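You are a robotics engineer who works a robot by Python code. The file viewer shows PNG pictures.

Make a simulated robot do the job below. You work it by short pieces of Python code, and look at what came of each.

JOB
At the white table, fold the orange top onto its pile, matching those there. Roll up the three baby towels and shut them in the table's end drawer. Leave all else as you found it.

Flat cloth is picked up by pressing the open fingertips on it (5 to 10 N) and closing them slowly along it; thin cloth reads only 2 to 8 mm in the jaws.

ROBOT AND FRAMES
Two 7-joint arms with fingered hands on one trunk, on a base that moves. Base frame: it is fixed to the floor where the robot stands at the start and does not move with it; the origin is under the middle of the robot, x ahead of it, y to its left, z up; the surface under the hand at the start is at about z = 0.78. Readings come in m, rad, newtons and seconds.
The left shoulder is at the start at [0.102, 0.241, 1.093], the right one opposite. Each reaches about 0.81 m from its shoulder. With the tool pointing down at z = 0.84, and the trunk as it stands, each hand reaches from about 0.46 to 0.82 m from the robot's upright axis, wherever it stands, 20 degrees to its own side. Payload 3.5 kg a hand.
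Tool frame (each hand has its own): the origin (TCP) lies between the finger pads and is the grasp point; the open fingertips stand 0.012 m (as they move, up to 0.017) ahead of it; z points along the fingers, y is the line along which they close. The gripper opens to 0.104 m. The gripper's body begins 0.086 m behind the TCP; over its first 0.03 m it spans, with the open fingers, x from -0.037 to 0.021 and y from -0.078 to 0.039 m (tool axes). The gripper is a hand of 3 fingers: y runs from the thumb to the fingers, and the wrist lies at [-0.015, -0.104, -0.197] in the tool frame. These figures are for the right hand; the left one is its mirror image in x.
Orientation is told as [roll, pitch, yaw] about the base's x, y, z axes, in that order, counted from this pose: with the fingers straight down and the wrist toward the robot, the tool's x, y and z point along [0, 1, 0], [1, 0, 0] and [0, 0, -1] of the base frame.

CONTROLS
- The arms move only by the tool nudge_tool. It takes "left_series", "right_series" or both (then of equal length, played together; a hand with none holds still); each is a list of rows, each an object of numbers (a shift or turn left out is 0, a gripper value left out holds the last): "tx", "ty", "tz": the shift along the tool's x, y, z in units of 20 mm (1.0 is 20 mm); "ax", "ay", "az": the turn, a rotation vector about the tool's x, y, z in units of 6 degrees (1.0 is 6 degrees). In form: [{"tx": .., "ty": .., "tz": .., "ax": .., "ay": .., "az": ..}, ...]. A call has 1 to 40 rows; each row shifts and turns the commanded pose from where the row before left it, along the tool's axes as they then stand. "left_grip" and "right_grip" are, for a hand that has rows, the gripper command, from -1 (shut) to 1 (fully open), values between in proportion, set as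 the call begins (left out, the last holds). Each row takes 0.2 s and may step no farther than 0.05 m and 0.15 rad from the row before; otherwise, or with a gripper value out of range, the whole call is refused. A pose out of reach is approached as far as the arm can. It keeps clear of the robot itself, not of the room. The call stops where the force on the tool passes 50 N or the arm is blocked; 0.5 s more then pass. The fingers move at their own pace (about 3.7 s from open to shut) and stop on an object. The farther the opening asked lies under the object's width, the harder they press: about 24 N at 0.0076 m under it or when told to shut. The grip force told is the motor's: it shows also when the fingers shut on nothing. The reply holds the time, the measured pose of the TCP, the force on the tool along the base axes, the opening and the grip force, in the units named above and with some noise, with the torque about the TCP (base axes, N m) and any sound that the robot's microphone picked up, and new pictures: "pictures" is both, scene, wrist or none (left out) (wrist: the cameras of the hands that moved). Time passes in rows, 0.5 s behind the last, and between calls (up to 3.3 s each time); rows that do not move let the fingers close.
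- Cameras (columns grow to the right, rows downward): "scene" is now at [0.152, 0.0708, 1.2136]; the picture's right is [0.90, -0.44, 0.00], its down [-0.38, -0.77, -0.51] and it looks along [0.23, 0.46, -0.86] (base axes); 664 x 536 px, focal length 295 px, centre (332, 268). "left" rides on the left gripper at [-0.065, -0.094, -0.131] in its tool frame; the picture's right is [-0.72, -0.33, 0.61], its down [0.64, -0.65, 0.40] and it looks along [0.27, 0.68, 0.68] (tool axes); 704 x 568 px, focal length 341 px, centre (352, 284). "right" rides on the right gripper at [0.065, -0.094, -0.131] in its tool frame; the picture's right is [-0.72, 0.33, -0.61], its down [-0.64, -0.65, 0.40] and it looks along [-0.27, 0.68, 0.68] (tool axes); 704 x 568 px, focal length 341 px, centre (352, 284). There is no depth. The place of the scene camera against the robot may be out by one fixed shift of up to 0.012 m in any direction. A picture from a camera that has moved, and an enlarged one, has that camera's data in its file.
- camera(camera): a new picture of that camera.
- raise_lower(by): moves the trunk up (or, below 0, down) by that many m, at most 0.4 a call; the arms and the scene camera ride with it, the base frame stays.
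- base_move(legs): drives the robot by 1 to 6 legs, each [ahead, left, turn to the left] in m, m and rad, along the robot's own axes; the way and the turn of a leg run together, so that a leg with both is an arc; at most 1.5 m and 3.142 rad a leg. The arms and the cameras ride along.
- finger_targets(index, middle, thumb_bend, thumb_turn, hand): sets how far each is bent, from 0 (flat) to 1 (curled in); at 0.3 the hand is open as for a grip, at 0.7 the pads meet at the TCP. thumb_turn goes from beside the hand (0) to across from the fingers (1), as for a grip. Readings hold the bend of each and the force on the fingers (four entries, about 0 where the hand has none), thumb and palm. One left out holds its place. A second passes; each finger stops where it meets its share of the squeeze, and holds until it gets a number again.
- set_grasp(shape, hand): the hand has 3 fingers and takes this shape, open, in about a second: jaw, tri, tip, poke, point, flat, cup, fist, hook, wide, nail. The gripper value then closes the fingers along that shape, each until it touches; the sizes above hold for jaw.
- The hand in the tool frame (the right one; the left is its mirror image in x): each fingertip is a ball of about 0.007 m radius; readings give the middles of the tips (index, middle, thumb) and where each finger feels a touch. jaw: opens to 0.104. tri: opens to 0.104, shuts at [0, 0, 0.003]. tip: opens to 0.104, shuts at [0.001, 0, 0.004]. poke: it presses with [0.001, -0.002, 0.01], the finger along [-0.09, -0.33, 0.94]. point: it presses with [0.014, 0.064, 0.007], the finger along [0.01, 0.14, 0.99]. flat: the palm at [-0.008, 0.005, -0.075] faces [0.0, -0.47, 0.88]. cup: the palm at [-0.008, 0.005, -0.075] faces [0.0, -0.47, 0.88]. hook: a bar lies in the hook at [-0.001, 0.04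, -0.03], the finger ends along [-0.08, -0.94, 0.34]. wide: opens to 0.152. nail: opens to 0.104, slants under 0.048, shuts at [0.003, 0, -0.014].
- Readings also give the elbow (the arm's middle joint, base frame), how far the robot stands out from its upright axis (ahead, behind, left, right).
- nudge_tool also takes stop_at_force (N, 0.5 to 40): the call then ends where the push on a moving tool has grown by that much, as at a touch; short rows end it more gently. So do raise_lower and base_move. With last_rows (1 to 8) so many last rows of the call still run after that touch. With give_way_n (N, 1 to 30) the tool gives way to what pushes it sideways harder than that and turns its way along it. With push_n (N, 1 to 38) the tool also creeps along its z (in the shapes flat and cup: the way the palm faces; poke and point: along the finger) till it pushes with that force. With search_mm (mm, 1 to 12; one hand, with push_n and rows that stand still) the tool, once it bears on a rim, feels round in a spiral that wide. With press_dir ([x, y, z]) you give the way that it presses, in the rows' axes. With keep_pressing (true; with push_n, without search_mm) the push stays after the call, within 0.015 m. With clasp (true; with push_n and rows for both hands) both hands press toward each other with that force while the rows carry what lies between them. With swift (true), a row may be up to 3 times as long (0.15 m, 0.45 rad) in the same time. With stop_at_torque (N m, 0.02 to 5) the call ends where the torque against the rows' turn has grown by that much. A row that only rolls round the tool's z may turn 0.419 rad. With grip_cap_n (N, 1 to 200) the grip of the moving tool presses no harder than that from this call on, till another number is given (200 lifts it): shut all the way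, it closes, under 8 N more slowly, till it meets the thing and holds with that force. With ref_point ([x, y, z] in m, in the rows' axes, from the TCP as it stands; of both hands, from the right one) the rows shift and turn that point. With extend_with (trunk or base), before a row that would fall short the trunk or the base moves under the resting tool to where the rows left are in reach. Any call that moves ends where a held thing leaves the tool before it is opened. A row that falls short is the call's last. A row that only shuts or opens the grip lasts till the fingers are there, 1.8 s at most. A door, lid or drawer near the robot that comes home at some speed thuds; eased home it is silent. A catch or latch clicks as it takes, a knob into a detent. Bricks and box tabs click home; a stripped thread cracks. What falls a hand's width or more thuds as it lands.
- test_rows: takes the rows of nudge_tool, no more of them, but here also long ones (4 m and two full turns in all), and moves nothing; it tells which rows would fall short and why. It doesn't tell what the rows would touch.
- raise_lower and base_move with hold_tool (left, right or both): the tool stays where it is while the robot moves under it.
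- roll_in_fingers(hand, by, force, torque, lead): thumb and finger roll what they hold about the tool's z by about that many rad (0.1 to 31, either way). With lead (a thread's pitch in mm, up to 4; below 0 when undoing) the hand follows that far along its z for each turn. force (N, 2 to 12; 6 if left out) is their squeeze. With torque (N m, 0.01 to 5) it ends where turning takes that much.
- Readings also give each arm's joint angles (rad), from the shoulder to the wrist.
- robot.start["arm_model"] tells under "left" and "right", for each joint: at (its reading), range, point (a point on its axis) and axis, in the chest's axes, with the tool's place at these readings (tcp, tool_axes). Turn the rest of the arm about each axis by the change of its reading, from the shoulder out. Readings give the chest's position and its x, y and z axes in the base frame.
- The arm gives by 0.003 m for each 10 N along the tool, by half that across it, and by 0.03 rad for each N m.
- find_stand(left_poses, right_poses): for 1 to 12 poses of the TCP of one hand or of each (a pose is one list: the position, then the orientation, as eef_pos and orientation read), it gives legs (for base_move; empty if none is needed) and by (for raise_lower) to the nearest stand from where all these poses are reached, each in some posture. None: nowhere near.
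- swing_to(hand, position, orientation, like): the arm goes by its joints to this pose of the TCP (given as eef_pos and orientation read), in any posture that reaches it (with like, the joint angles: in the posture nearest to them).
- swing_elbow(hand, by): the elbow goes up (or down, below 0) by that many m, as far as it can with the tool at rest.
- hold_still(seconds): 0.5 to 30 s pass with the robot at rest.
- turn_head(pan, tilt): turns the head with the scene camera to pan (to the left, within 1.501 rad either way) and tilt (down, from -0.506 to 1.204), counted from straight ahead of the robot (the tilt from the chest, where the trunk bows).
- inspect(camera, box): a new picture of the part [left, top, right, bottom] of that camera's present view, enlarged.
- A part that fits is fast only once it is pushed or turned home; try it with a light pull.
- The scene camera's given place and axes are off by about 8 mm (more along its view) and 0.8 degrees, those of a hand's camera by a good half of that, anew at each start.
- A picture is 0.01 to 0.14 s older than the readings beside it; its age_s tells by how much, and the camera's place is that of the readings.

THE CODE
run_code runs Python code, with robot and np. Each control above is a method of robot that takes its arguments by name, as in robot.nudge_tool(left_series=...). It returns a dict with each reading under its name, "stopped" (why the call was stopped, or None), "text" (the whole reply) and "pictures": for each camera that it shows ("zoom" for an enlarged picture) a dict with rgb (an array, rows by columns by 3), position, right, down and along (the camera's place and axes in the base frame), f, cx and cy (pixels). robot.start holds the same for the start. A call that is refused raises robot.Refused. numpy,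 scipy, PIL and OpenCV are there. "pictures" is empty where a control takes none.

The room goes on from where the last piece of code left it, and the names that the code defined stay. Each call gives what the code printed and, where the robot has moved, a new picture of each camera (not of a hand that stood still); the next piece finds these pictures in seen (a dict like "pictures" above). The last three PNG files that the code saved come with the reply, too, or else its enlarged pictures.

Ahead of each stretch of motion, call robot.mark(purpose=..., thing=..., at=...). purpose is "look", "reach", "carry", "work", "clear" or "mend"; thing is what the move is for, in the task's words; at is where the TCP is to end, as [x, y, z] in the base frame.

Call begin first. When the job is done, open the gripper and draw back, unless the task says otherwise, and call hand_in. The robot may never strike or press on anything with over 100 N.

Request:
begin()

```text
The code runs in /workdir/runs/start0.
time_s: 0.0
left_eef_pos: [0.3104, 0.452, 0.8398]
left_orientation: [-0.002, 0.0, 0.0]
left_contact_force: [0.0, 0.0, 0.0]
left_wrist_torque: [0.0, 0.0, 0.0]
left_gripper_width: 0.1037
left_gripper_force: 0.0
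left_shape: jaw
left_bend: [0.3, 0.3, 0.3, 0.97]
left_finger forces: [0.0, 0.0, 0.1, 0.0, 0.1, 0.1]
left_fingertips: [[-0.0062, 0.0582, 0.0031], [0.0107, 0.0589, 0.0038], [-0.0006, -0.0587, 0.0018]]
left_joint angles: [-0.497, 0.614, 1.054, 2.435, 1.159, -1.44, -0.023]
left_elbow: [-0.042, 0.435, 0.911]
right_eef_pos: [0.5511, 0.0364, 0.8102]
right_orientation: [0.0, 0.0, 0.0]
right_contact_force: [0.0, 0.0, 0.0]
right_wrist_torque: [0.0, 0.0, 0.0]
right_gripper_width: 0.1037
right_gripper_force: 0.0
right_shape: jaw
right_bend: [0.3, 0.3, 0.3, 0.97]
right_finger forces: [0.1, 0.1, 0.0, 0.0, 0.0, 0.0]
right_fingertips: [[0.0058, 0.0576, 0.0027], [-0.0107, 0.0591, 0.0038], [0.0001, -0.0584, 0.0021]]
right_joint angles: [1.309, 0.101, -1.281, 1.625, -2.7, 1.651, -1.854]
right_elbow: [0.373, -0.244, 0.956]
trunk travel left (down, up): [-0.192, 0.563]
robot x, y, heading: [-0.0001, 0.0011, 0.0]
stands out: [0.63, 0.24, 0.52, 0.3]
chest position: [0.083, 0.0, 1.0976]
chest axes: [[0.9731, 0.0, -0.2305], [0.0, 1.0, 0.0], [0.2305, 0.0, 0.9731]]
head pan, tilt: [1.11, 1.033]
at 0 s; pictures: scene, right, left
```

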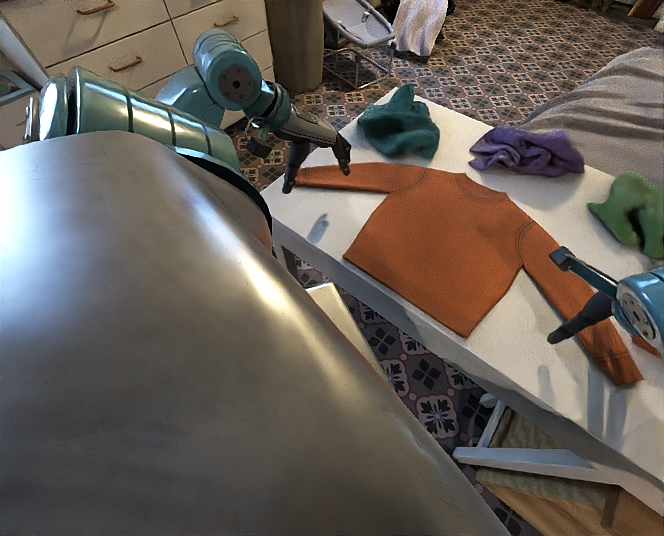

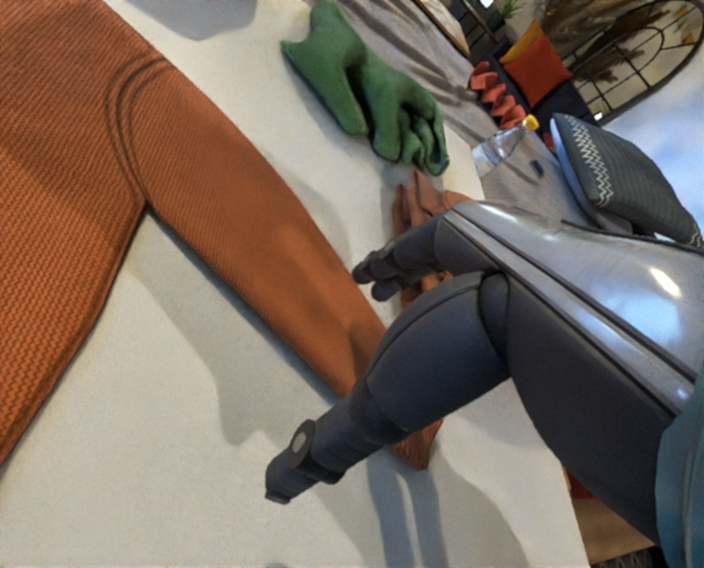

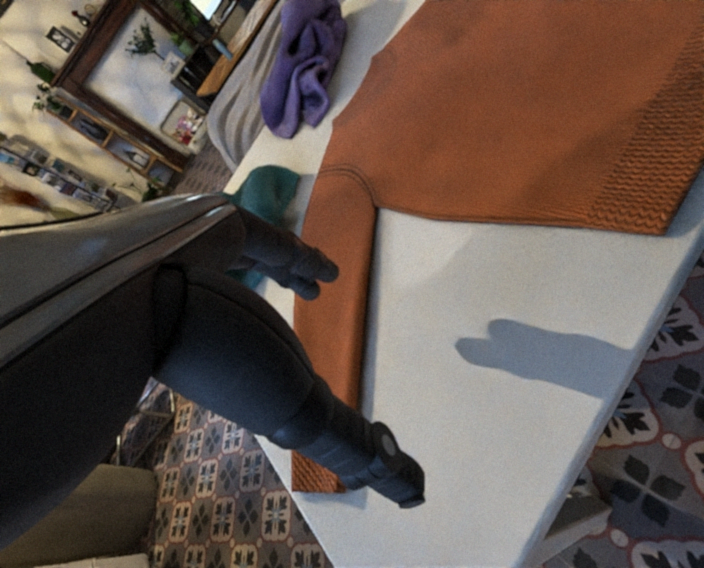

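```python
import numpy as np, json
from PIL import Image
print(robot.start.keys())
print({k:v for k,v in robot.start['pictures']['scene'].items() if k!='rgb'})
print(robot.start['arm_model'])
S0=robot.start['pictures']
robot.mark(purpose="look", thing="white table, pile and drawer", at=[0.5511,0.0364,0.8102])
r=robot.turn_head(pan=0.35, tilt=0.85)
print(r['text'])
P1=r['pictures']['scene']
Image.fromarray(P1['rgb']).resize((1328,1072),Image.LANCZOS).save('p1.png')
```

```text
dict_keys(['stopped', 'text', 'time_s', 'left_eef_pos', 'left_orientation', 'left_contact_force', 'left_wrist_torque', 'left_gripper_width', 'left_gripper_force', 'left_shape', 'left_bend', 'left_finger forces', 'left_fingertips', 'left_joint angles', 'left_elbow', 'right_eef_pos', 'right_orientation', 'right_contact_force', 'right_wrist_torque', 'right_gripper_width', 'right_gripper_force', 'right_shape', 'right_bend', 'right_finger forces', 'right_fingertips', 'right_joint angles', 'right_elbow', 'trunk travel left (down, up)', 'robot x, y, heading', 'stands out', 'chest position', 'chest axes', 'head pan, tilt', 'pictures', 'arm_model'])
{'position': array([0.152 , 0.0708, 1.2136]), 'right': array([ 0.8958, -0.4445,  0.    ]), 'down': array([-0.3819, -0.7697, -0.5115]), 'along': array([ 0.2274,  0.4582, -0.8593]), 'f': 295.4, 'cx': 332.0, 'cy': 268.0, 'age_s': 0.091}
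{'left': {'at': [-0.49672, 0.6147, 1.05331, 2.43473, 1.15872, -1.43955, -0.02269], 'range': [[-1.15192, 2.96706], [-0.40143, 2.56563], [-2.56563, 2.56563], [0.03491, 2.51327], [-2.86234, 2.86234], [-2.00713, 2.00713], [-3.00197, 3.00197]], 'point': [[0.02, 0.1735, 0.0], [0.02, 0.2405, 0.0], [-0.0152, 0.2927, -0.065], [-0.0781, 0.4348, -0.2107], [-0.0052, 0.4631, -0.1591], [0.1336, 0.4674, -0.0306], [0.176, 0.4673, -0.0657]], 'axis': [[0.0, -1.0, 0.0], [0.8792, 0.0, -0.4765], [0.3893, -0.5767, 0.7182], [0.6281, -0.4041, -0.6649], [-0.7336, -0.0225, -0.6792], [0.0137, -0.9997, 0.0183], [-0.7696, 0.0011, 0.6385]], 'slides': [False, False, False, False, False, False, False], 'tcp': [0.2807, 0.452, -0.1984], 'tool_axes': [[0.0008, 1.0, -0.0008], [0.9731, -0.0006, 0.2304], [0.2304, -0.001, -0.9731]]}, 'right': {'at': [1.30847, 0.10105, -1.28037, 1.62438, -2.69985, 1.65178, -1.85337], 'range': [[-1.15192, 2.96706], [-0.40143, 2.56563], [-2.56563, 2.56563], [0.03491, 2.51327], [-2.86234, 2.86234], [-2.00713, 2.00713], [-3.00197, 3.00197]], 'point': [[0.02, -0.1735, 0.0], [0.02, -0.2405, 0.0], [0.1069, -0.2496, -0.0233], [0.3146, -0.2436, -0.0706], [0.3528, -0.1597, -0.054], [0.3747, 0.0215, -0.0038], [0.417, 0.0215, -0.039]], 'axis': [[0.0, -1.0, 0.0], [-0.2593, 0.0, -0.9658], [0.9609, -0.1009, -0.2579], [0.2205, -0.2848, 0.9329], [0.1159, 0.9573, 0.2649], [-0.6134, 0.2788, -0.739], [0.7693, -0.0009, -0.6389]], 'slides': [False, False, False, False, False, False, False], 'tcp': [0.5217, 0.0364, -0.1718], 'tool_axes': [[0.0006, 1.0, -0.0006], [0.9732, -0.0004, 0.2299], [0.2299, -0.0007, -0.9732]]}}
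time_s: 1.5
left_eef_pos: [0.3104, 0.452, 0.8398]
left_orientation: [-0.002, 0.0, 0.0]
left_contact_force: [0.0, -0.1, 0.0]
left_wrist_torque: [0.01, 0.01, 0.01]
left_gripper_width: 0.1037
left_gripper_force: 0.1
left_shape: jaw
left_bend: [0.3, 0.3, 0.3, 0.97]
left_finger forces: [0.0, 0.1, 0.0, 0.1, 0.0, 0.0]
left_fingertips: [[-0.0062, 0.0582, 0.0031], [0.0107, 0.0589, 0.0038], [-0.0006, -0.0587, 0.0018]]
left_joint angles: [-0.497, 0.614, 1.054, 2.435, 1.159, -1.44, -0.023]
left_elbow: [-0.042, 0.435, 0.911]
right_eef_pos: [0.5511, 0.0364, 0.8102]
right_orientation: [0.0, 0.0, 0.0]
right_contact_force: [0.0, -0.1, 0.2]
right_wrist_torque: [0.02, 0.02, 0.01]
right_gripper_width: 0.1037
right_gripper_force: 0.1
right_shape: jaw
right_bend: [0.3, 0.3, 0.3, 0.97]
right_finger forces: [0.0, 0.1, 0.1, 0.0, 0.0, 0.0]
right_fingertips: [[0.0058, 0.0576, 0.0027], [-0.0107, 0.0591, 0.0038], [0.0001, -0.0584, 0.0021]]
right_joint angles: [1.309, 0.101, -1.281, 1.625, -2.7, 1.651, -1.854]
right_elbow: [0.373, -0.244, 0.956]
trunk travel left (down, up): [-0.192, 0.563]
robot x, y, heading: [-0.0001, 0.0011, 0.0]
stands out: [0.63, 0.24, 0.52, 0.3]
chest position: [0.083, 0.0, 1.0976]
chest axes: [[0.9731, 0.0, -0.2305], [0.0, 1.0, 0.0], [0.2305, 0.0, 0.9731]]
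head pan, tilt: [0.351, 0.852]
at 2 s; pictures: scene, p1.png
```

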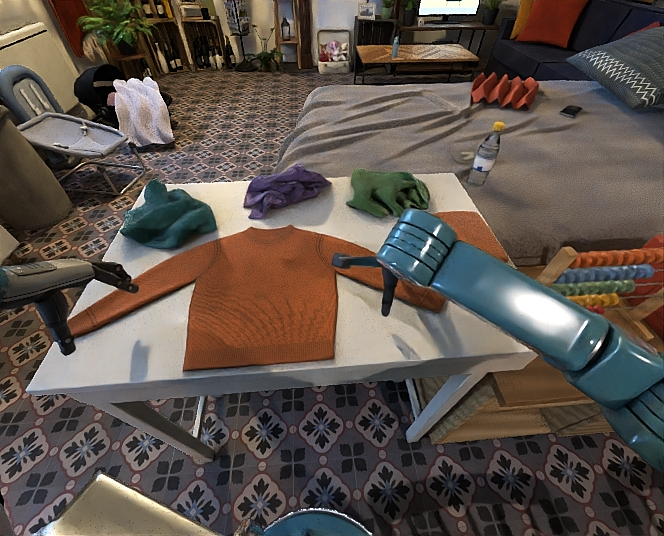

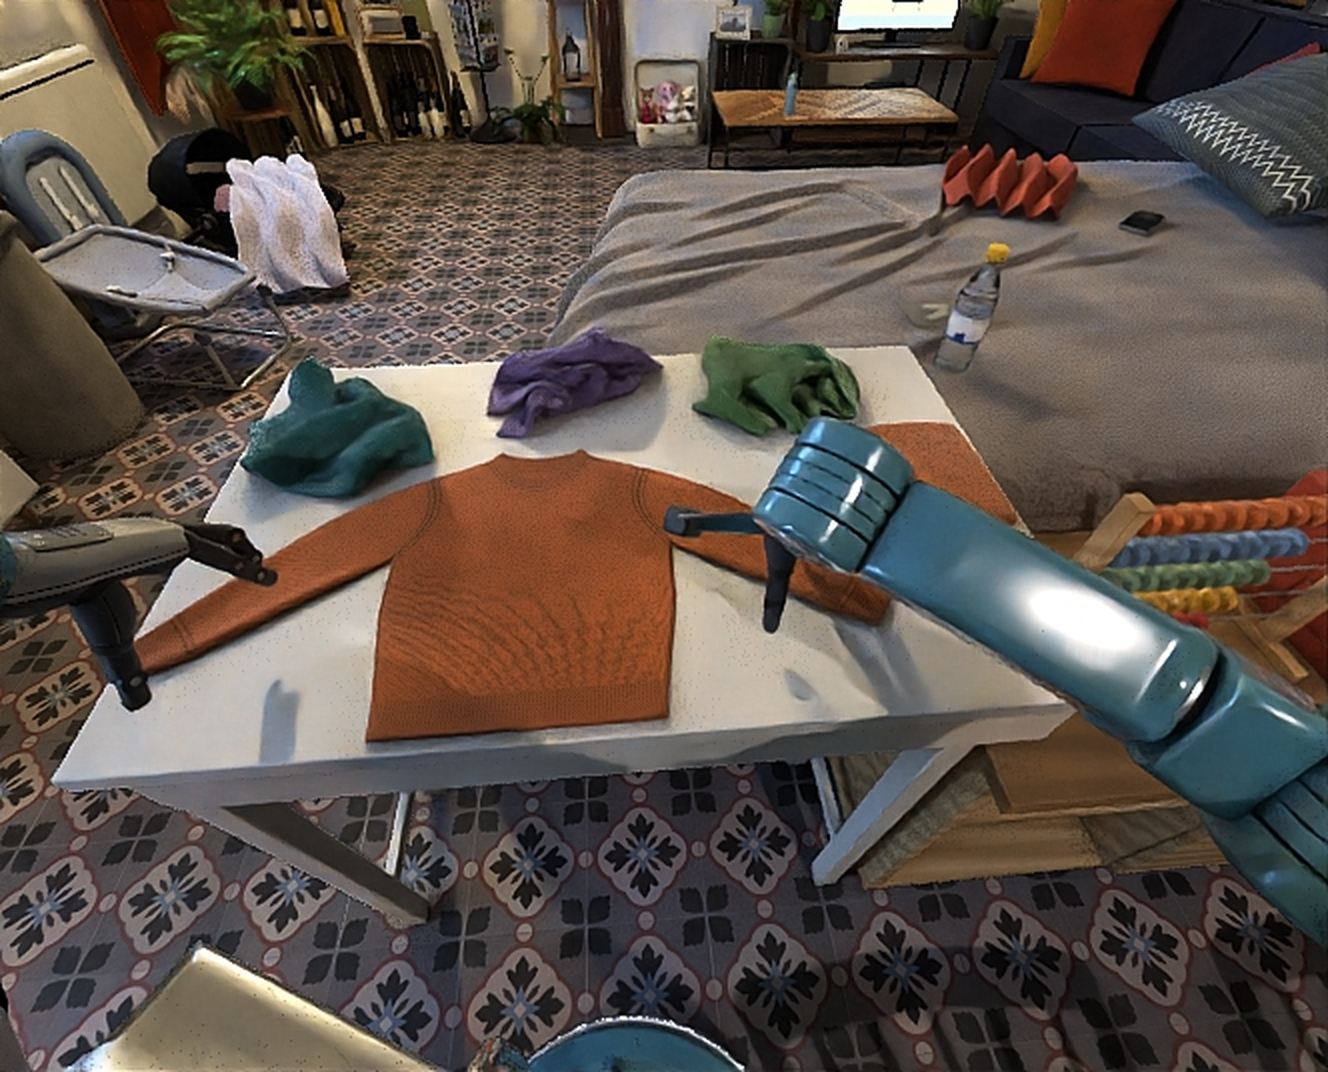

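```python
import cv2
from scipy.spatial.transform import Rotation as R
def ray(P,u,v):
    d=np.array(P['along'])+np.array(P['right'])*(u-P['cx'])/P['f']+np.array(P['down'])*(v-P['cy'])/P['f']
    return np.array(P['position']),d/np.linalg.norm(d)
def bp(P,u,v,z=0.78):
    o,d=ray(P,u,v); t=(z-o[2])/d[2]; return o+t*d
def proj(P,X):
    X=np.asarray(X,float)-np.array(P['position'])
    w=X@np.array(P['along'])
    return np.stack([P['cx']+P['f']*(X@np.array(P['right']))/w,P['cy']+P['f']*(X@np.array(P['down']))/w],-1)
def tri(obs):
    A=np.zeros((3,3));b=np.zeros(3)
    for P,u,v in obs:
        o,d=ray(P,u,v);M=np.eye(3)-np.outer(d,d);A+=M;b+=M@o
    X=np.linalg.solve(A,b)
    return X,[np.round(proj(P,X)-[u,v],1) for P,u,v in obs]
for n,(u,v) in dict(fl=(27,391),fr=(535,352),bl=(155,186),br=(454,173),heml=(183,370),hemr=(334,358),neckl=(251,228),neckr=(291,225),pitl=(196,280),pitr=(336,272)).items():
    print(n,bp(P1,u,v).round(3))
print(tri([(P1,183,370),(S0['scene'],343,258),(S0['left'],666,234)]))
print(tri([(P1,196,280),(S0['scene'],390,193),(S0['left'],378,208)]))
print(tri([(P1,336,272),(S0['scene'],523,267),(S0['right'],148,205)]))
z=robot.inspect(camera='scene',box=[400,170,560,330])
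z=robot.inspect(camera='scene',box=[0,280,220,480])
z=robot.inspect(camera='right',box=[350,130,520,340])
```

```text
fl [0.192 0.508 0.78 ]
fr [ 0.517 -0.204  0.78 ]
bl [0.686 0.712 0.78 ]
br [ 1.027 -0.034  0.78 ]
heml [0.297 0.312 0.78 ]
hemr [0.396 0.098 0.78 ]
neckl [0.625 0.384 0.78 ]
neckr [0.666 0.302 0.78 ]
pitl [0.454 0.406 0.78 ]
pitr [0.567 0.156 0.78 ]
(array([0.29397419, 0.3098391 , 0.78317522]), [array([-0.8,  1.5]), array([ 1.1, -0.4]), array([-1.5, -0.1])])
(array([0.45219016, 0.40676682, 0.78197047]), [array([-1.3, -0.1]), array([ 1.6, -0.9]), array([3.6, 1.7])])
(array([0.58278002, 0.16229497, 0.75726671]), [array([-0.5,  0.9]), array([0.7, 0.2]), array([ 1.3, -2.3])])
at 2 s; pictures: 004_zoom.png, 005_zoom.png, 006_zoom.png
```

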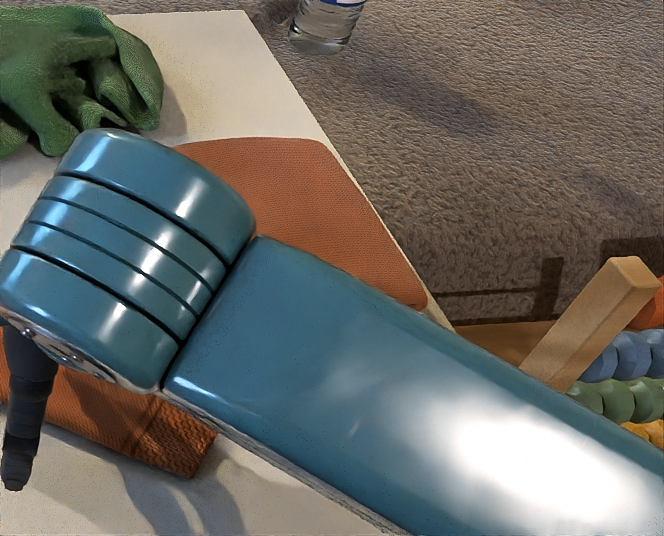

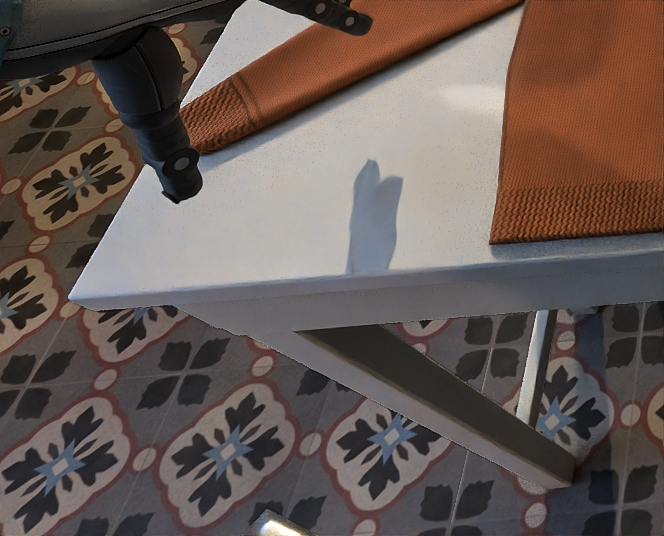

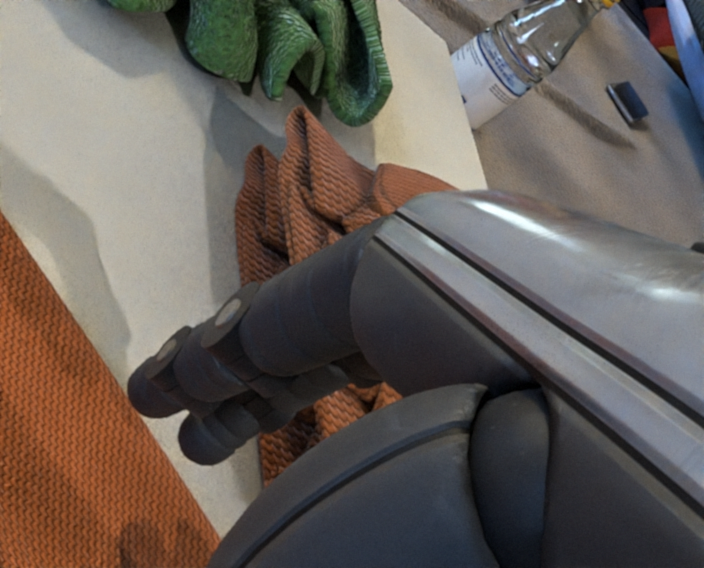

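```python
robot.mark(purpose="reach", thing="orange top (stand square to the table)", at=[0.486,0.262,0.96])
r=robot.raise_lower(by=0.15)
print(r['text'])
r=robot.base_move(legs=[[0,0,0.425]])
print(r['text'])
P2=r['pictures']['scene']
r=robot.turn_head(pan=0.0,tilt=0.9)
P3=r['pictures']['scene']
print({k:v for k,v in P3.items() if k!='rgb'})
Image.fromarray(P3['rgb']).resize((1328,1072),Image.LANCZOS).save('p3.png')
```

```text
time_s: 3.9
left_eef_pos: [0.3109, 0.4523, 0.9892]
left_orientation: [0.0, 0.002, -0.002]
left_contact_force: [0.0, -0.5, -0.5]
left_wrist_torque: [0.08, -0.05, 0.03]
left_gripper_width: 0.1037
left_gripper_force: 0.1
left_shape: jaw
left_bend: [0.3, 0.3, 0.3, 0.97]
left_finger forces: [0.0, 0.1, 0.0, 0.1, 0.0, 0.1]
left_fingertips: [[-0.0062, 0.0582, 0.0031], [0.0107, 0.0589, 0.0038], [-0.0006, -0.0587, 0.0018]]
left_joint angles: [-0.476, 0.735, 0.874, 2.344, 1.066, -1.445, 0.059]
left_elbow: [-0.043, 0.459, 1.06]
right_eef_pos: [0.5512, 0.0365, 0.9593]
right_orientation: [-0.004, -0.002, 0.0]
right_contact_force: [0.1, -0.1, 0.3]
right_wrist_torque: [0.0, 0.02, 0.0]
right_gripper_width: 0.1037
right_gripper_force: 0.0
right_shape: jaw
right_bend: [0.3, 0.3, 0.3, 0.97]
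right_finger forces: [0.0, 0.1, 0.1, 0.0, 0.0, 0.0]
right_fingertips: [[0.0058, 0.0576, 0.0027], [-0.0107, 0.0591, 0.0038], [0.0001, -0.0584, 0.0021]]
right_joint angles: [1.536, 0.087, -1.693, 1.408, -2.334, 1.311, -1.667]
right_elbow: [0.355, -0.239, 1.202]
trunk travel left (down, up): [-0.342, 0.413]
robot x, y, heading: [0.0, 0.0011, 0.0]
stands out: [0.63, 0.24, 0.54, 0.3]
chest position: [0.0352, 0.0, 1.2473]
chest axes: [[0.9953, 0.0, -0.097], [0.0, 1.0, 0.0], [0.097, 0.0, 0.9953]]
head pan, tilt: [0.351, 0.852]
time_s: 5.7
left_eef_pos: [0.1013, 0.5389, 0.9897]
left_orientation: [0.0, 0.0, 0.415]
left_contact_force: [-0.3, -0.2, 0.1]
left_wrist_torque: [0.04, -0.02, 0.01]
left_gripper_width: 0.1037
left_gripper_force: 0.2
left_shape: jaw
left_bend: [0.3, 0.3, 0.3, 0.97]
left_finger forces: [0.0, 0.0, 0.0, 0.0, 0.1, 0.1]
left_fingertips: [[-0.0062, 0.0582, 0.0031], [0.0107, 0.0589, 0.0038], [-0.0006, -0.0587, 0.0018]]
left_joint angles: [-0.476, 0.733, 0.876, 2.344, 1.068, -1.445, 0.059]
left_elbow: [-0.225, 0.402, 1.06]
right_eef_pos: [0.4896, 0.2558, 0.9599]
right_orientation: [-0.003, -0.002, 0.415]
right_contact_force: [0.4, -0.4, 0.1]
right_wrist_torque: [0.04, 0.06, 0.03]
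right_gripper_width: 0.1037
right_gripper_force: 0.0
right_shape: jaw
right_bend: [0.3, 0.3, 0.3, 0.97]
right_finger forces: [0.1, 0.0, 0.1, 0.1, 0.0, 0.0]
right_fingertips: [[0.0058, 0.0576, 0.0027], [-0.0107, 0.0591, 0.0038], [0.0001, -0.0584, 0.0021]]
right_joint angles: [1.536, 0.087, -1.693, 1.407, -2.334, 1.312, -1.667]
right_elbow: [0.421, -0.075, 1.202]
trunk travel left (down, up): [-0.341, 0.413]
robot x, y, heading: [0.001, 0.0013, 0.416]
stands out: [0.63, 0.24, 0.54, 0.3]
chest position: [0.032, 0.0139, 1.2474]
chest axes: [[0.9104, 0.4022, -0.0967], [-0.4041, 0.9147, 0.0002], [0.0885, 0.0389, 0.9953]]
head pan, tilt: [0.351, 0.852]
{'position': array([0.132 , 0.0582, 1.3782]), 'right': array([ 0.4037, -0.9149,  0.    ]), 'down': array([-0.7179, -0.3168, -0.6198]), 'along': array([ 0.5671,  0.2502, -0.7847]), 'f': 295.4, 'cx': 332.0, 'cy': 268.0, 'age_s': 0.082}
at 7 s; pictures: scene, right, left, p3.png
```

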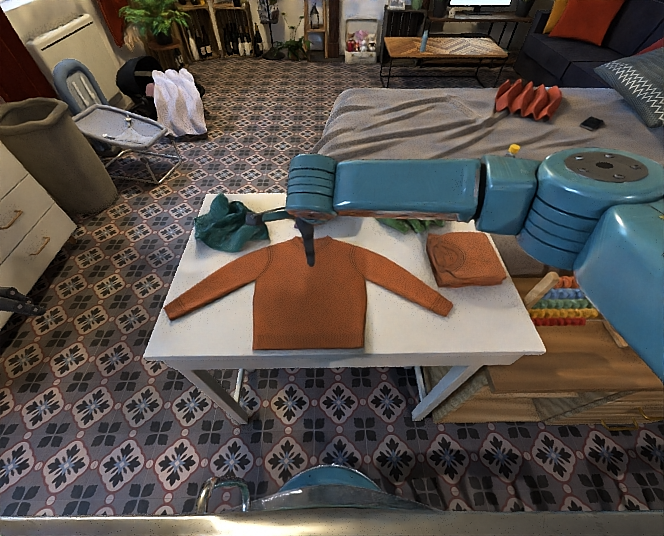

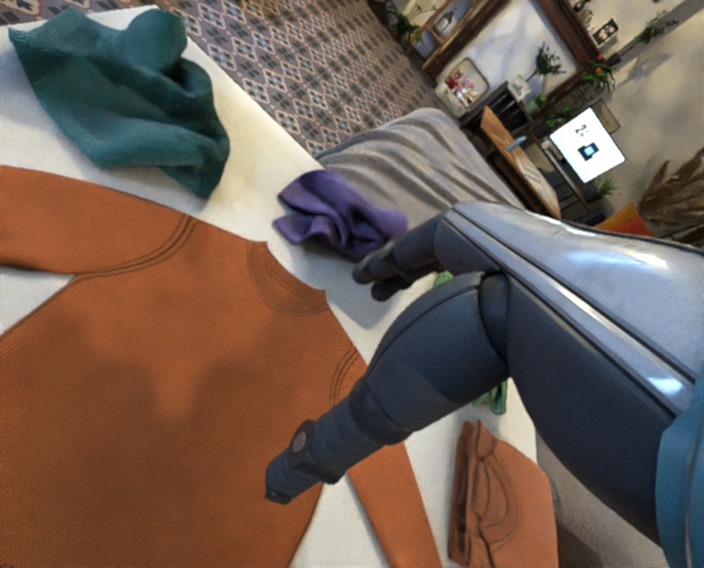

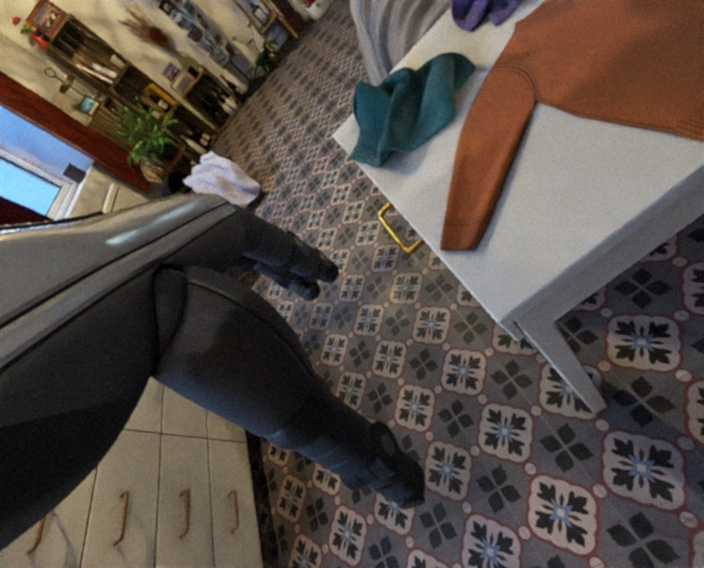

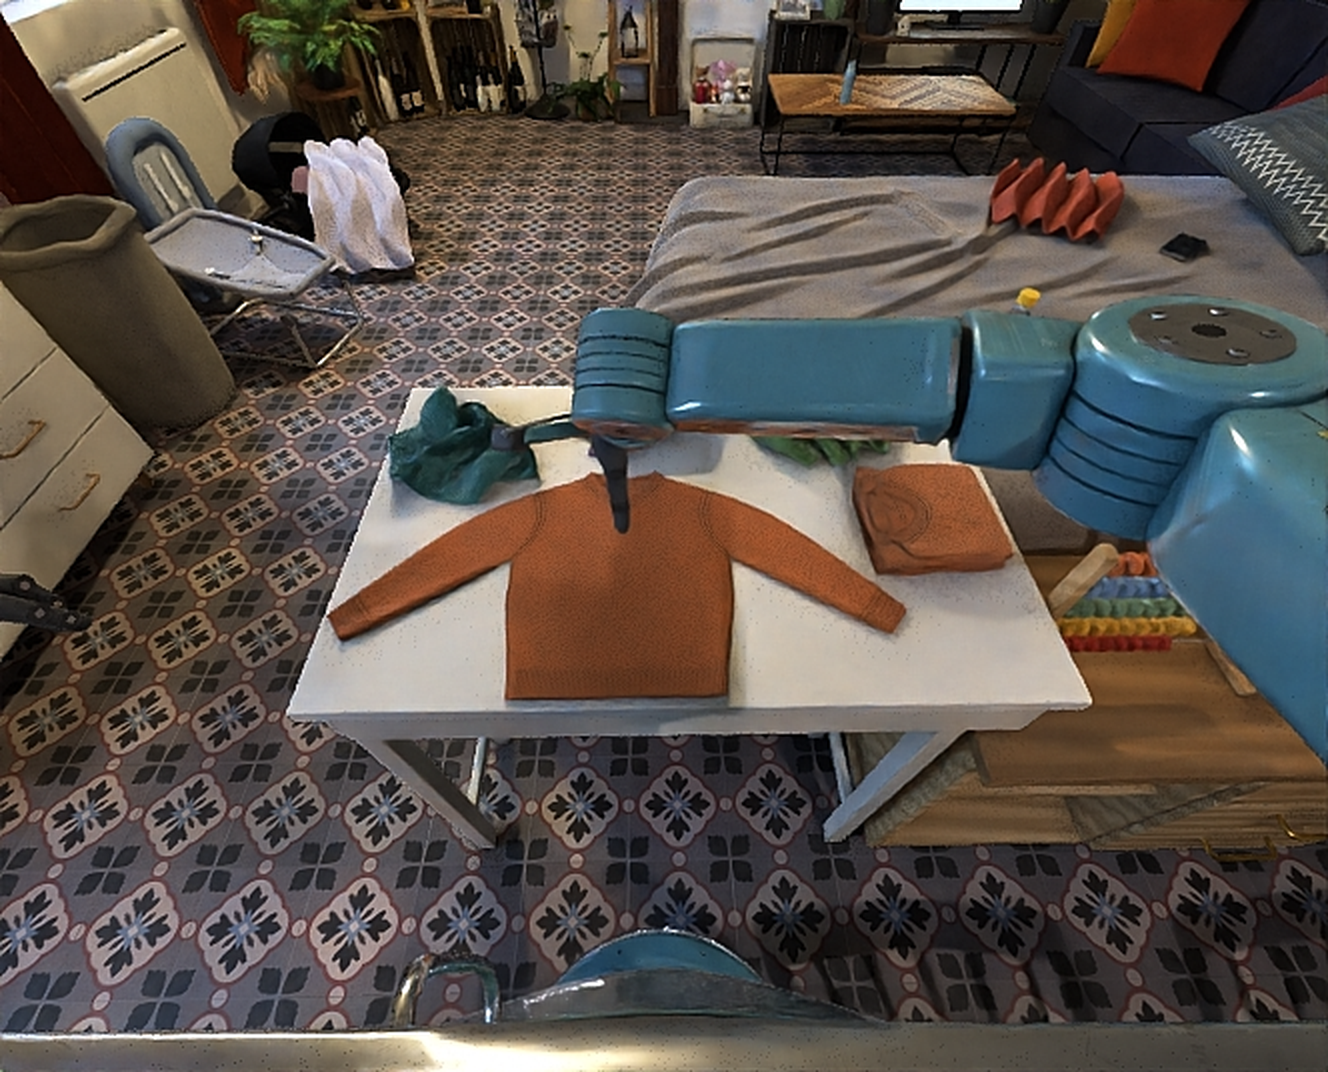

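```python
S3=dict(seen)
Z1=robot.inspect(camera='scene',box=[412,215,522,304])['pictures']['zoom']
Z2=robot.inspect(camera='right',box=[400,400,608,568])['pictures']['zoom']
Z3=robot.inspect(camera='left',box=[330,120,620,354])['pictures']['zoom']
print({k:v for k,v in Z1.items() if k!='rgb'})
```

```text
{'position': array([0.132 , 0.0582, 1.3782]), 'right': array([ 0.4037, -0.9149,  0.    ]), 'down': array([-0.7179, -0.3168, -0.6198]), 'along': array([ 0.5671,  0.2502, -0.7847]), 'f': 1779.2, 'cx': -481.0, 'cy': 319.2, 'age_s': 0.082}
at 7 s; pictures: 011_zoom.png, 012_zoom.png, 013_zoom.png
```

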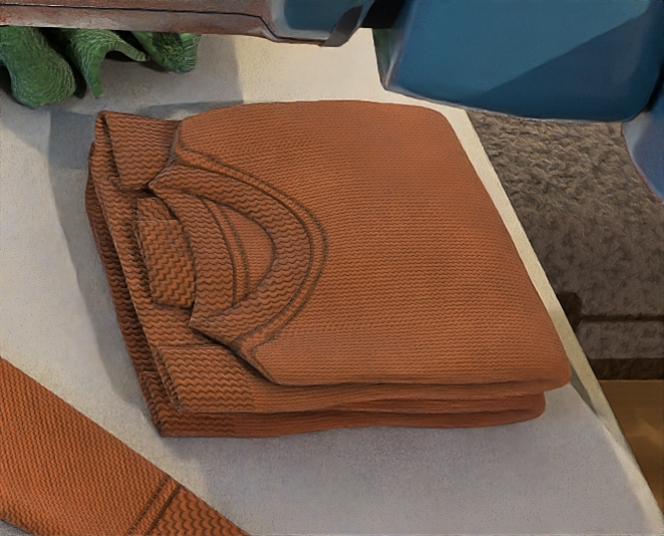

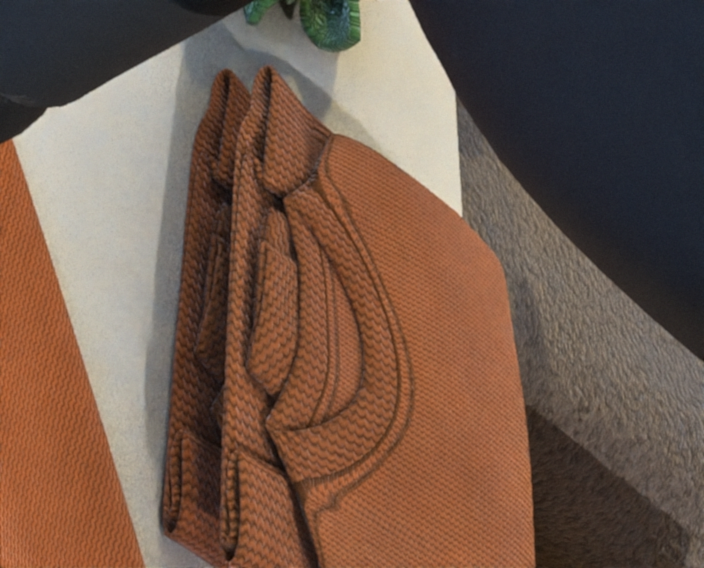

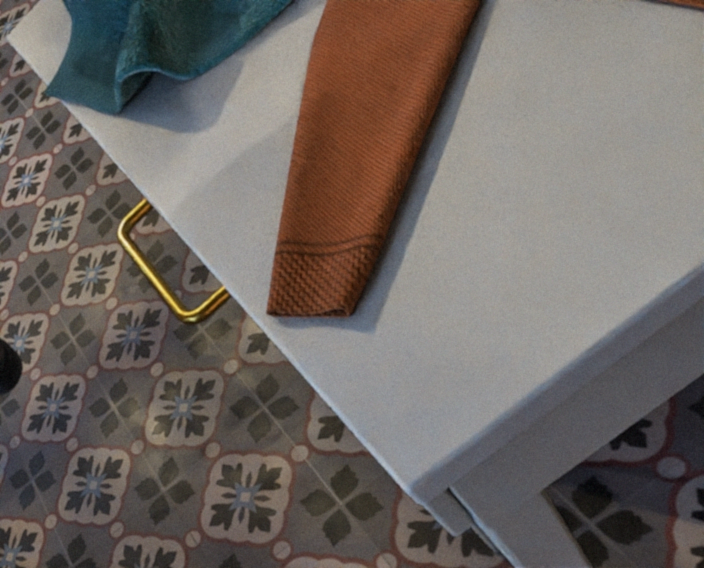

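```python
for n,(u,v) in dict(fl=(144,357),fr=(546,352),bl=(205,194)).items(): print(n,bp(P3,u,v).round(3))
Z4=robot.inspect(camera='scene',box=[150,180,470,380])['pictures']['zoom']
Z5=robot.inspect(camera='right',box=[180,180,400,360])['pictures']['zoom']
TH=0.428
eU=np.array([np.cos(TH),np.sin(TH),0]);eV=np.array([-np.sin(TH),np.cos(TH),0]);eZ=np.array([0,0,1.])
def T2B(u,v,z): return u*eU+v*eV+z*eZ
def B2T(p): p=np.asarray(p,float); return np.array([p@eU,p@eV,p[2]])
def bt(P,u,v,z=0.78): return B2T(bp(P,u,v,z))
def ortho(P,z=0.78,ur=(0.35,0.97),vr=(-0.45,0.45),s=1400,grid=0.05,name='o.png',pts=None):
    W=int((vr[1]-vr[0])*s);H=int((ur[1]-ur[0])*s)
    vv,uu=np.meshgrid(vr[1]-(np.arange(W)+.5)/s,ur[1]-(np.arange(H)+.5)/s)
    X=uu[...,None]*eU+vv[...,None]*eV+z*eZ
    q=proj(P,X).astype(np.float32)
    im=cv2.remap(np.ascontiguousarray(P['rgb']),q[...,0]-.5,q[...,1]-.5,cv2.INTER_CUBIC)
    ov=im.copy()
    if grid:
        for u in np.arange(np.ceil(ur[0]/grid)*grid,ur[1],grid):
            y=int((ur[1]-u)*s);cv2.line(ov,(0,y),(W,y),(0,255,255),1)
        for v in np.arange(np.ceil(vr[0]/grid)*grid,vr[1],grid):
            x=int((vr[1]-v)*s);cv2.line(ov,(x,0),(x,H),(0,255,255),1)
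        im=cv2.addWeighted(im,.7,ov,.3,0)
        for u in np.arange(np.ceil(ur[0]/grid)*grid,ur[1],grid):
            y=int((ur[1]-u)*s);cv2.putText(im,'%.2f'%u,(2,y-2),0,.45,(255,255,0),1,cv2.LINE_AA)
        for v in np.arange(np.ceil(vr[0]/grid)*grid,vr[1],grid):
            x=int((vr[1]-v)*s);cv2.putText(im,'%.2f'%v,(x+2,12),0,.45,(255,255,0),1,cv2.LINE_AA)
    for p in (pts or []):
        cv2.circle(im,(int((vr[1]-p[1])*s),int((ur[1]-p[0])*s)),4,(255,0,0),-1)
    if name: Image.fromarray(im).save(name)
    return im
ortho(P3,name='o3.png'); ortho(P1,name='o1.png')
Image.fromarray(Z5['rgb']).save('z5.png')
for n,a,b in [('hemfar',(103,113),(265,68)),('necktipfar',(150,186),(285,197)),('necktipnear',(190,326),(268,424)),('hemnear',(180,412),(228,563)),('hemnear_low',(162,436),(166,533)),('shoulderfar',(182,121),(333,135)),('foldfar',(440,108),(497,258))]:
    X,e=tri([(Z1,*a),(Z2,*b)]);print(n,B2T(X).round(3),e)
print(bt(Z1,570,380,0.81),bt(Z1,275,383,0.815),bt(Z1,545,415,0.785))
```

```text
fl [0.19  0.512 0.78 ]
fr [ 0.54  -0.255  0.78 ]
bl [0.677 0.745 0.78 ]
hemfar [ 0.705 -0.269  0.812] [array([-0.1,  1.2]), array([ 0.9, -1.1])]
necktipfar [ 0.657 -0.278  0.817] [array([ 0.2, -0.9]), array([-0.9,  0.6])]
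necktipnear [ 0.583 -0.278  0.815] [array([ 0.7, -2. ]), array([-2.1,  1.5])]
hemnear [ 0.542 -0.264  0.814] [array([ 0.8, -1.9]), array([-2.2,  1.5])]
hemnear_low [ 0.547 -0.265  0.79 ] [array([ 0.6, -1.3]), array([-1.5,  0.9])]
shoulderfar [ 0.691 -0.298  0.822] [array([ 0.2, -1. ]), array([-0.9,  0.7])]
foldfar [ 0.698 -0.414  0.822] [array([ 0.2, -0.9]), array([-0.8,  0.6])]
[ 0.5571562  -0.42352736  0.81      ] [ 0.55350956 -0.30354701  0.815     ] [ 0.55783332 -0.42519266  0.785     ]
at 7 s; pictures: o3.png, o1.png, z5.png
```

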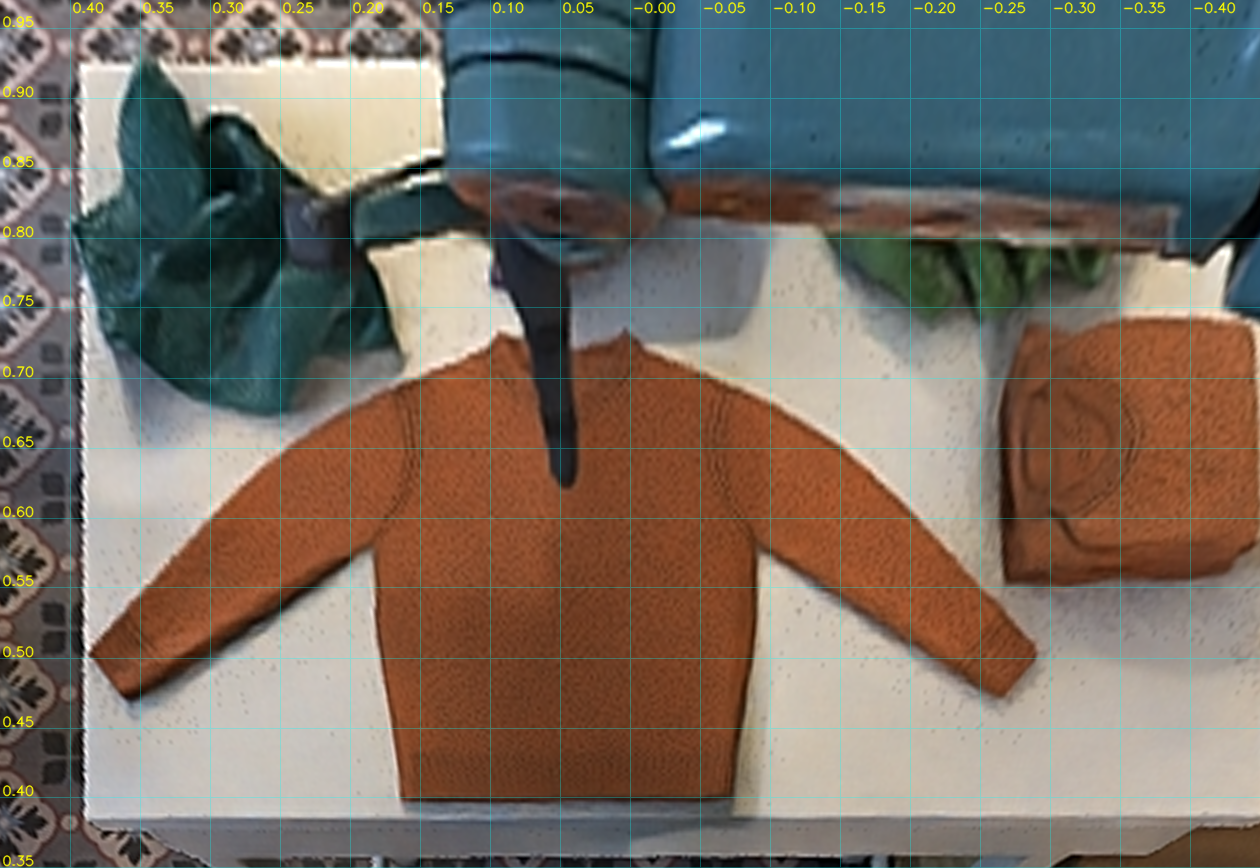

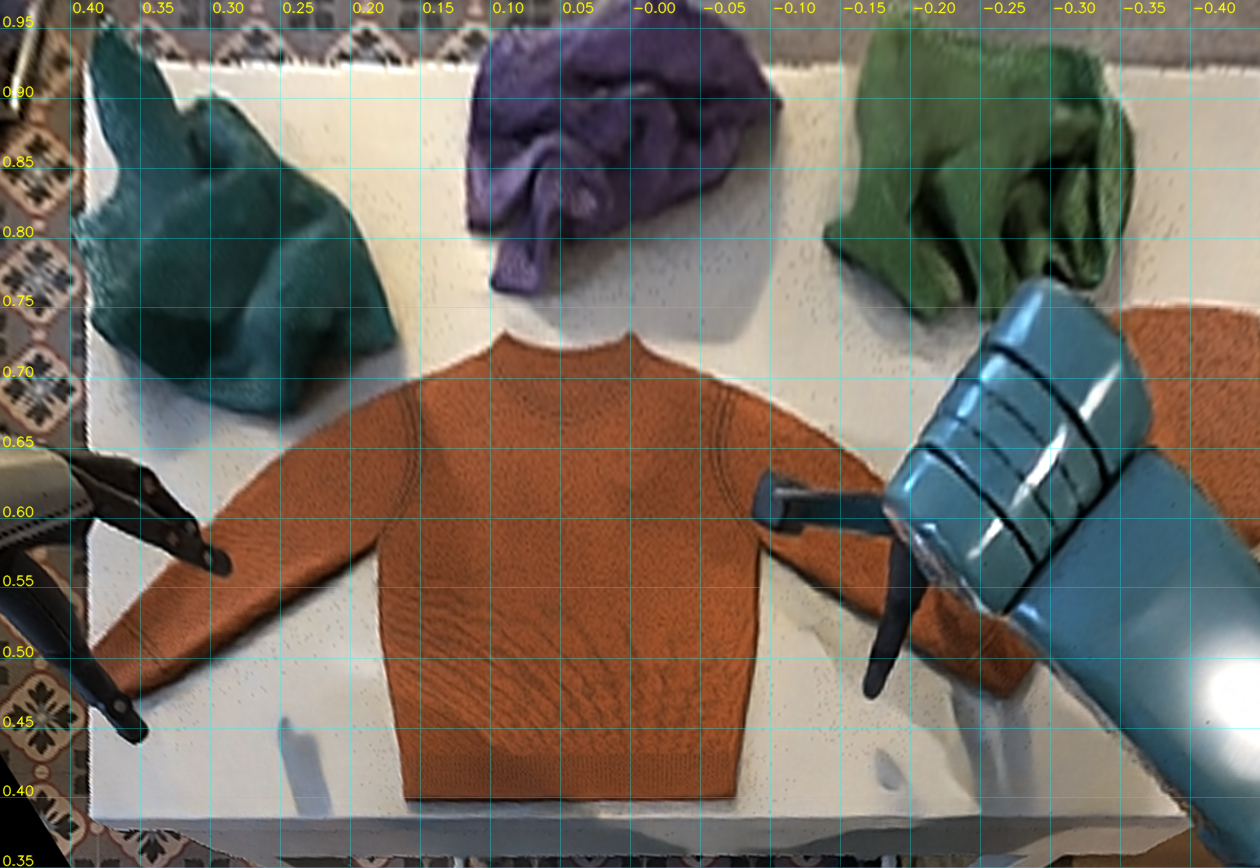

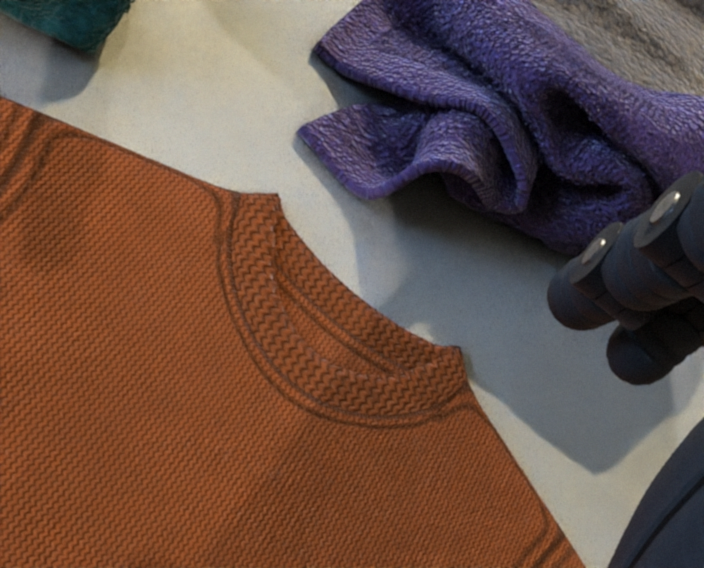

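```python
from scipy.optimize import least_squares
from scipy.spatial.transform import Slerp
AM=robot.start['arm_model']
R0=np.array([[0,1,0],[1,0,0],[0,0,-1.]]).T
def o2R(o): return R.from_euler('xyz',o).as_matrix()@R0
def R2o(M): return R.from_matrix(M@R0.T).as_euler('xyz')
RT=R.from_euler('z',TH).as_matrix()
def TR(yaw=0,pitch=0,roll=0):
    # table-frame orientation, degrees. yaw: direction of the fingers' side (0 = away from me, + to left). pitch>0: tool z tilts toward the fingers' side (forward). roll>0: tool z tilts to the hand's left
    return RT@R.from_euler('z',np.radians(yaw)).as_matrix()@R.from_euler('y',-np.radians(pitch)).as_matrix()@R.from_euler('x',np.radians(roll)).as_matrix()@R0
def fk(h,q,full=False):
    m=AM[h];Rm=np.eye(3);t=np.zeros(3);pts=[]
    for i in range(7):
        a=np.array(m['axis'][i]);p=np.array(m['point'][i])
        pts.append(Rm@p+t)
        Ri=R.from_rotvec(a/np.linalg.norm(a)*(q[i]-m['at'][i])).as_matrix()
        t=Rm@(p-Ri@p)+t;Rm=Rm@Ri
    pos=Rm@np.array(m['tcp'])+t;Rt=Rm@np.array(m['tool_axes']).T
    return (pos,Rt,pts) if full else (pos,Rt)
ST=r
def chest(s=None):
    s=s or ST
    return np.array(s['chest position']),np.array(s['chest axes']).T
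def fkw(h,q,ch=None):
    c,C=ch or chest();p,Rt,pts=fk(h,q,True);return c+C@p,C@Rt,[c+C@x for x in pts]
for h in ('left','right'):
    p,Rt,pts=fkw(h,ST[h+'_joint angles']);print(h,p.round(4),ST[h+'_eef_pos'],R2o(Rt).round(3),pts[3].round(3),ST[h+'_elbow'])
def ik(h,pos,Rt,q0,ch=None,w=0.02):
    rg=np.array(AM[h]['range']);q0=np.clip(np.array(q0,float),rg[:,0]+.021,rg[:,1]-.021)
    def f(q):
        p,Rq,_=fkw(h,q,ch)
        return np.r_[(p-pos)*10,R.from_matrix(Rq@Rt.T).as_rotvec()*2,w*(q-q0)]
    s=least_squares(f,q0,bounds=(rg[:,0]+.02,rg[:,1]-.02))
    e=f(s.x);return s.x,np.linalg.norm(e[:3])/10,np.linalg.norm(e[3:6])/2
QN={'left':np.array([0.5,0.5,0.8,1.5,0.0,-1.0,0.0]),'right':np.array([0.5,0.5,-0.8,1.5,0.0,-1.0,0.0])}
for h,sg in (('left',1),('right',-1)):
  for (u,v,z,yaw,pit) in [(0.69,0.11,0.79,0,0),(0.69,0.11,0.79,-30,0),(0.74,0.11,1.1,0,30),(0.74,0.11,1.1,0,0),(0.43,0.11,0.79,0,0),(0.43,0.11,0.79,-30,0),(0.43,-0.12,0.79,-90,0),(0.72,0.12,0.79,-90,0),(0.62,0.35,0.83,0,0)]:
    q,e1,e2=ik(h,T2B(u,v*sg,z),TR(yaw*sg,pit),QN[h]);print(h,(u,v*sg,z,yaw*sg,pit),q.round(2),round(e1,3),round(e2,3),B2T(fkw(h,q)[2][3]).round(2))
```

```text
left [0.1013 0.5393 0.9901] [0.1009, 0.5391, 0.9898] [ 0.001 -0.001  0.414] [-0.225  0.402  1.06 ] [-0.225, 0.402, 1.06]
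right [0.4889 0.2565 0.96  ] [0.4893, 0.2562, 0.96] [-0.003 -0.003  0.417] [ 0.421 -0.075  1.202] [0.421, -0.075, 1.202]
left (0.69, 0.11, 0.79, 0, 0) [ 1.11 -0.21  0.27  0.2  -0.55 -0.55  0.3 ] 0.012 0.036 [0.32 0.18 1.11]
left (0.69, 0.11, 0.79, -30, 0) [ 1.13 -0.15  0.5   0.2  -0.08 -0.6  -0.75] 0.019 0.064 [0.33 0.21 1.11]
left (0.74, 0.11, 1.1, 0, 30) [ 1.01 -0.32  0.09  1.23 -0.36 -0.97  0.05] 0.0 0.0 [0.3  0.14 1.09]
left (0.74, 0.11, 1.1, 0, 0) [ 1.66 -0.22  0.31  0.21 -0.43 -1.1   0.18] 0.004 0.022 [0.35 0.18 1.27]
left (0.43, 0.11, 0.79, 0, 0) [-0.02 -0.25 -0.18  1.88 -0.34 -1.15  0.11] 0.0 0.0 [0.05 0.16 0.95]
left (0.43, 0.11, 0.79, -30, 0) [ 0.08  0.03 -0.23  1.86  0.2  -1.21 -0.29] 0.0 0.0 [0.08 0.24 0.94]
left (0.43, -0.12, 0.79, -90, 0) [ 0.54 -0.38 -0.33  1.05  0.41 -1.31 -1.16] 0.0 0.0 [0.2  0.12 1.01]
left (0.72, 0.12, 0.79, -90, 0) [ 1.18 -0.08  0.52  0.2   0.18 -0.99 -1.84] 0.075 0.336 [0.34 0.23 1.13]
left (0.62, 0.35, 0.83, 0, 0) [ 0.7   0.1   0.33  1.12  0.11 -1.11 -0.37] 0.0 0.0 [0.25 0.28 1.01]
right (0.69, -0.11, 0.79, 0, 0) [ 1.12 -0.15 -0.59  0.2   0.15 -0.55  0.47] 0.015 0.047 [ 0.32 -0.18  1.11]
right (0.69, -0.11, 0.79, 30, 0) [ 1.12 -0.09 -0.36  0.2   0.64 -0.56 -0.59] 0.022 0.075 [ 0.32 -0.21  1.11]
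right (0.74, -0.11, 1.1, 0, 30) [ 1.1   0.02 -0.5   1.19 -0.05 -1.03  0.52] 0.0 0.0 [ 0.32 -0.24  1.11]
right (0.74, -0.11, 1.1, 0, 0) [ 1.66 -0.16 -0.48  0.21  0.32 -1.09  0.28] 0.007 0.036 [ 0.35 -0.18  1.27]
right (0.43, -0.11, 0.79, 0, 0) [ 0.16  0.18 -0.58  1.86 -0.18 -1.28  0.62] 0.0 0.0 [ 0.1  -0.28  0.95]
right (0.43, -0.11, 0.79, 30, 0) [ 0.31  0.43 -0.69  1.84  0.33 -1.08  0.24] 0.0 0.0 [ 0.13 -0.35  0.97]
right (0.43, 0.12, 0.79, 90, 0) [ 0.7  -0.18 -0.79  1.01  0.81 -1.15 -0.93] 0.0 0.0 [ 0.24 -0.17  1.02]
right (0.72, -0.12, 0.79, 90, 0) [ 1.17 -0.03 -0.24  0.2   0.88 -0.94 -1.76] 0.078 0.347 [ 0.33 -0.23  1.13]
right (0.62, -0.35, 0.83, 0, 0) [ 0.74  0.47 -0.4   1.08  0.55 -0.96  0.1 ] 0.0 0.0 [ 0.24 -0.37  1.04]
at 7 s; pictures: none, as the robot has not moved
```

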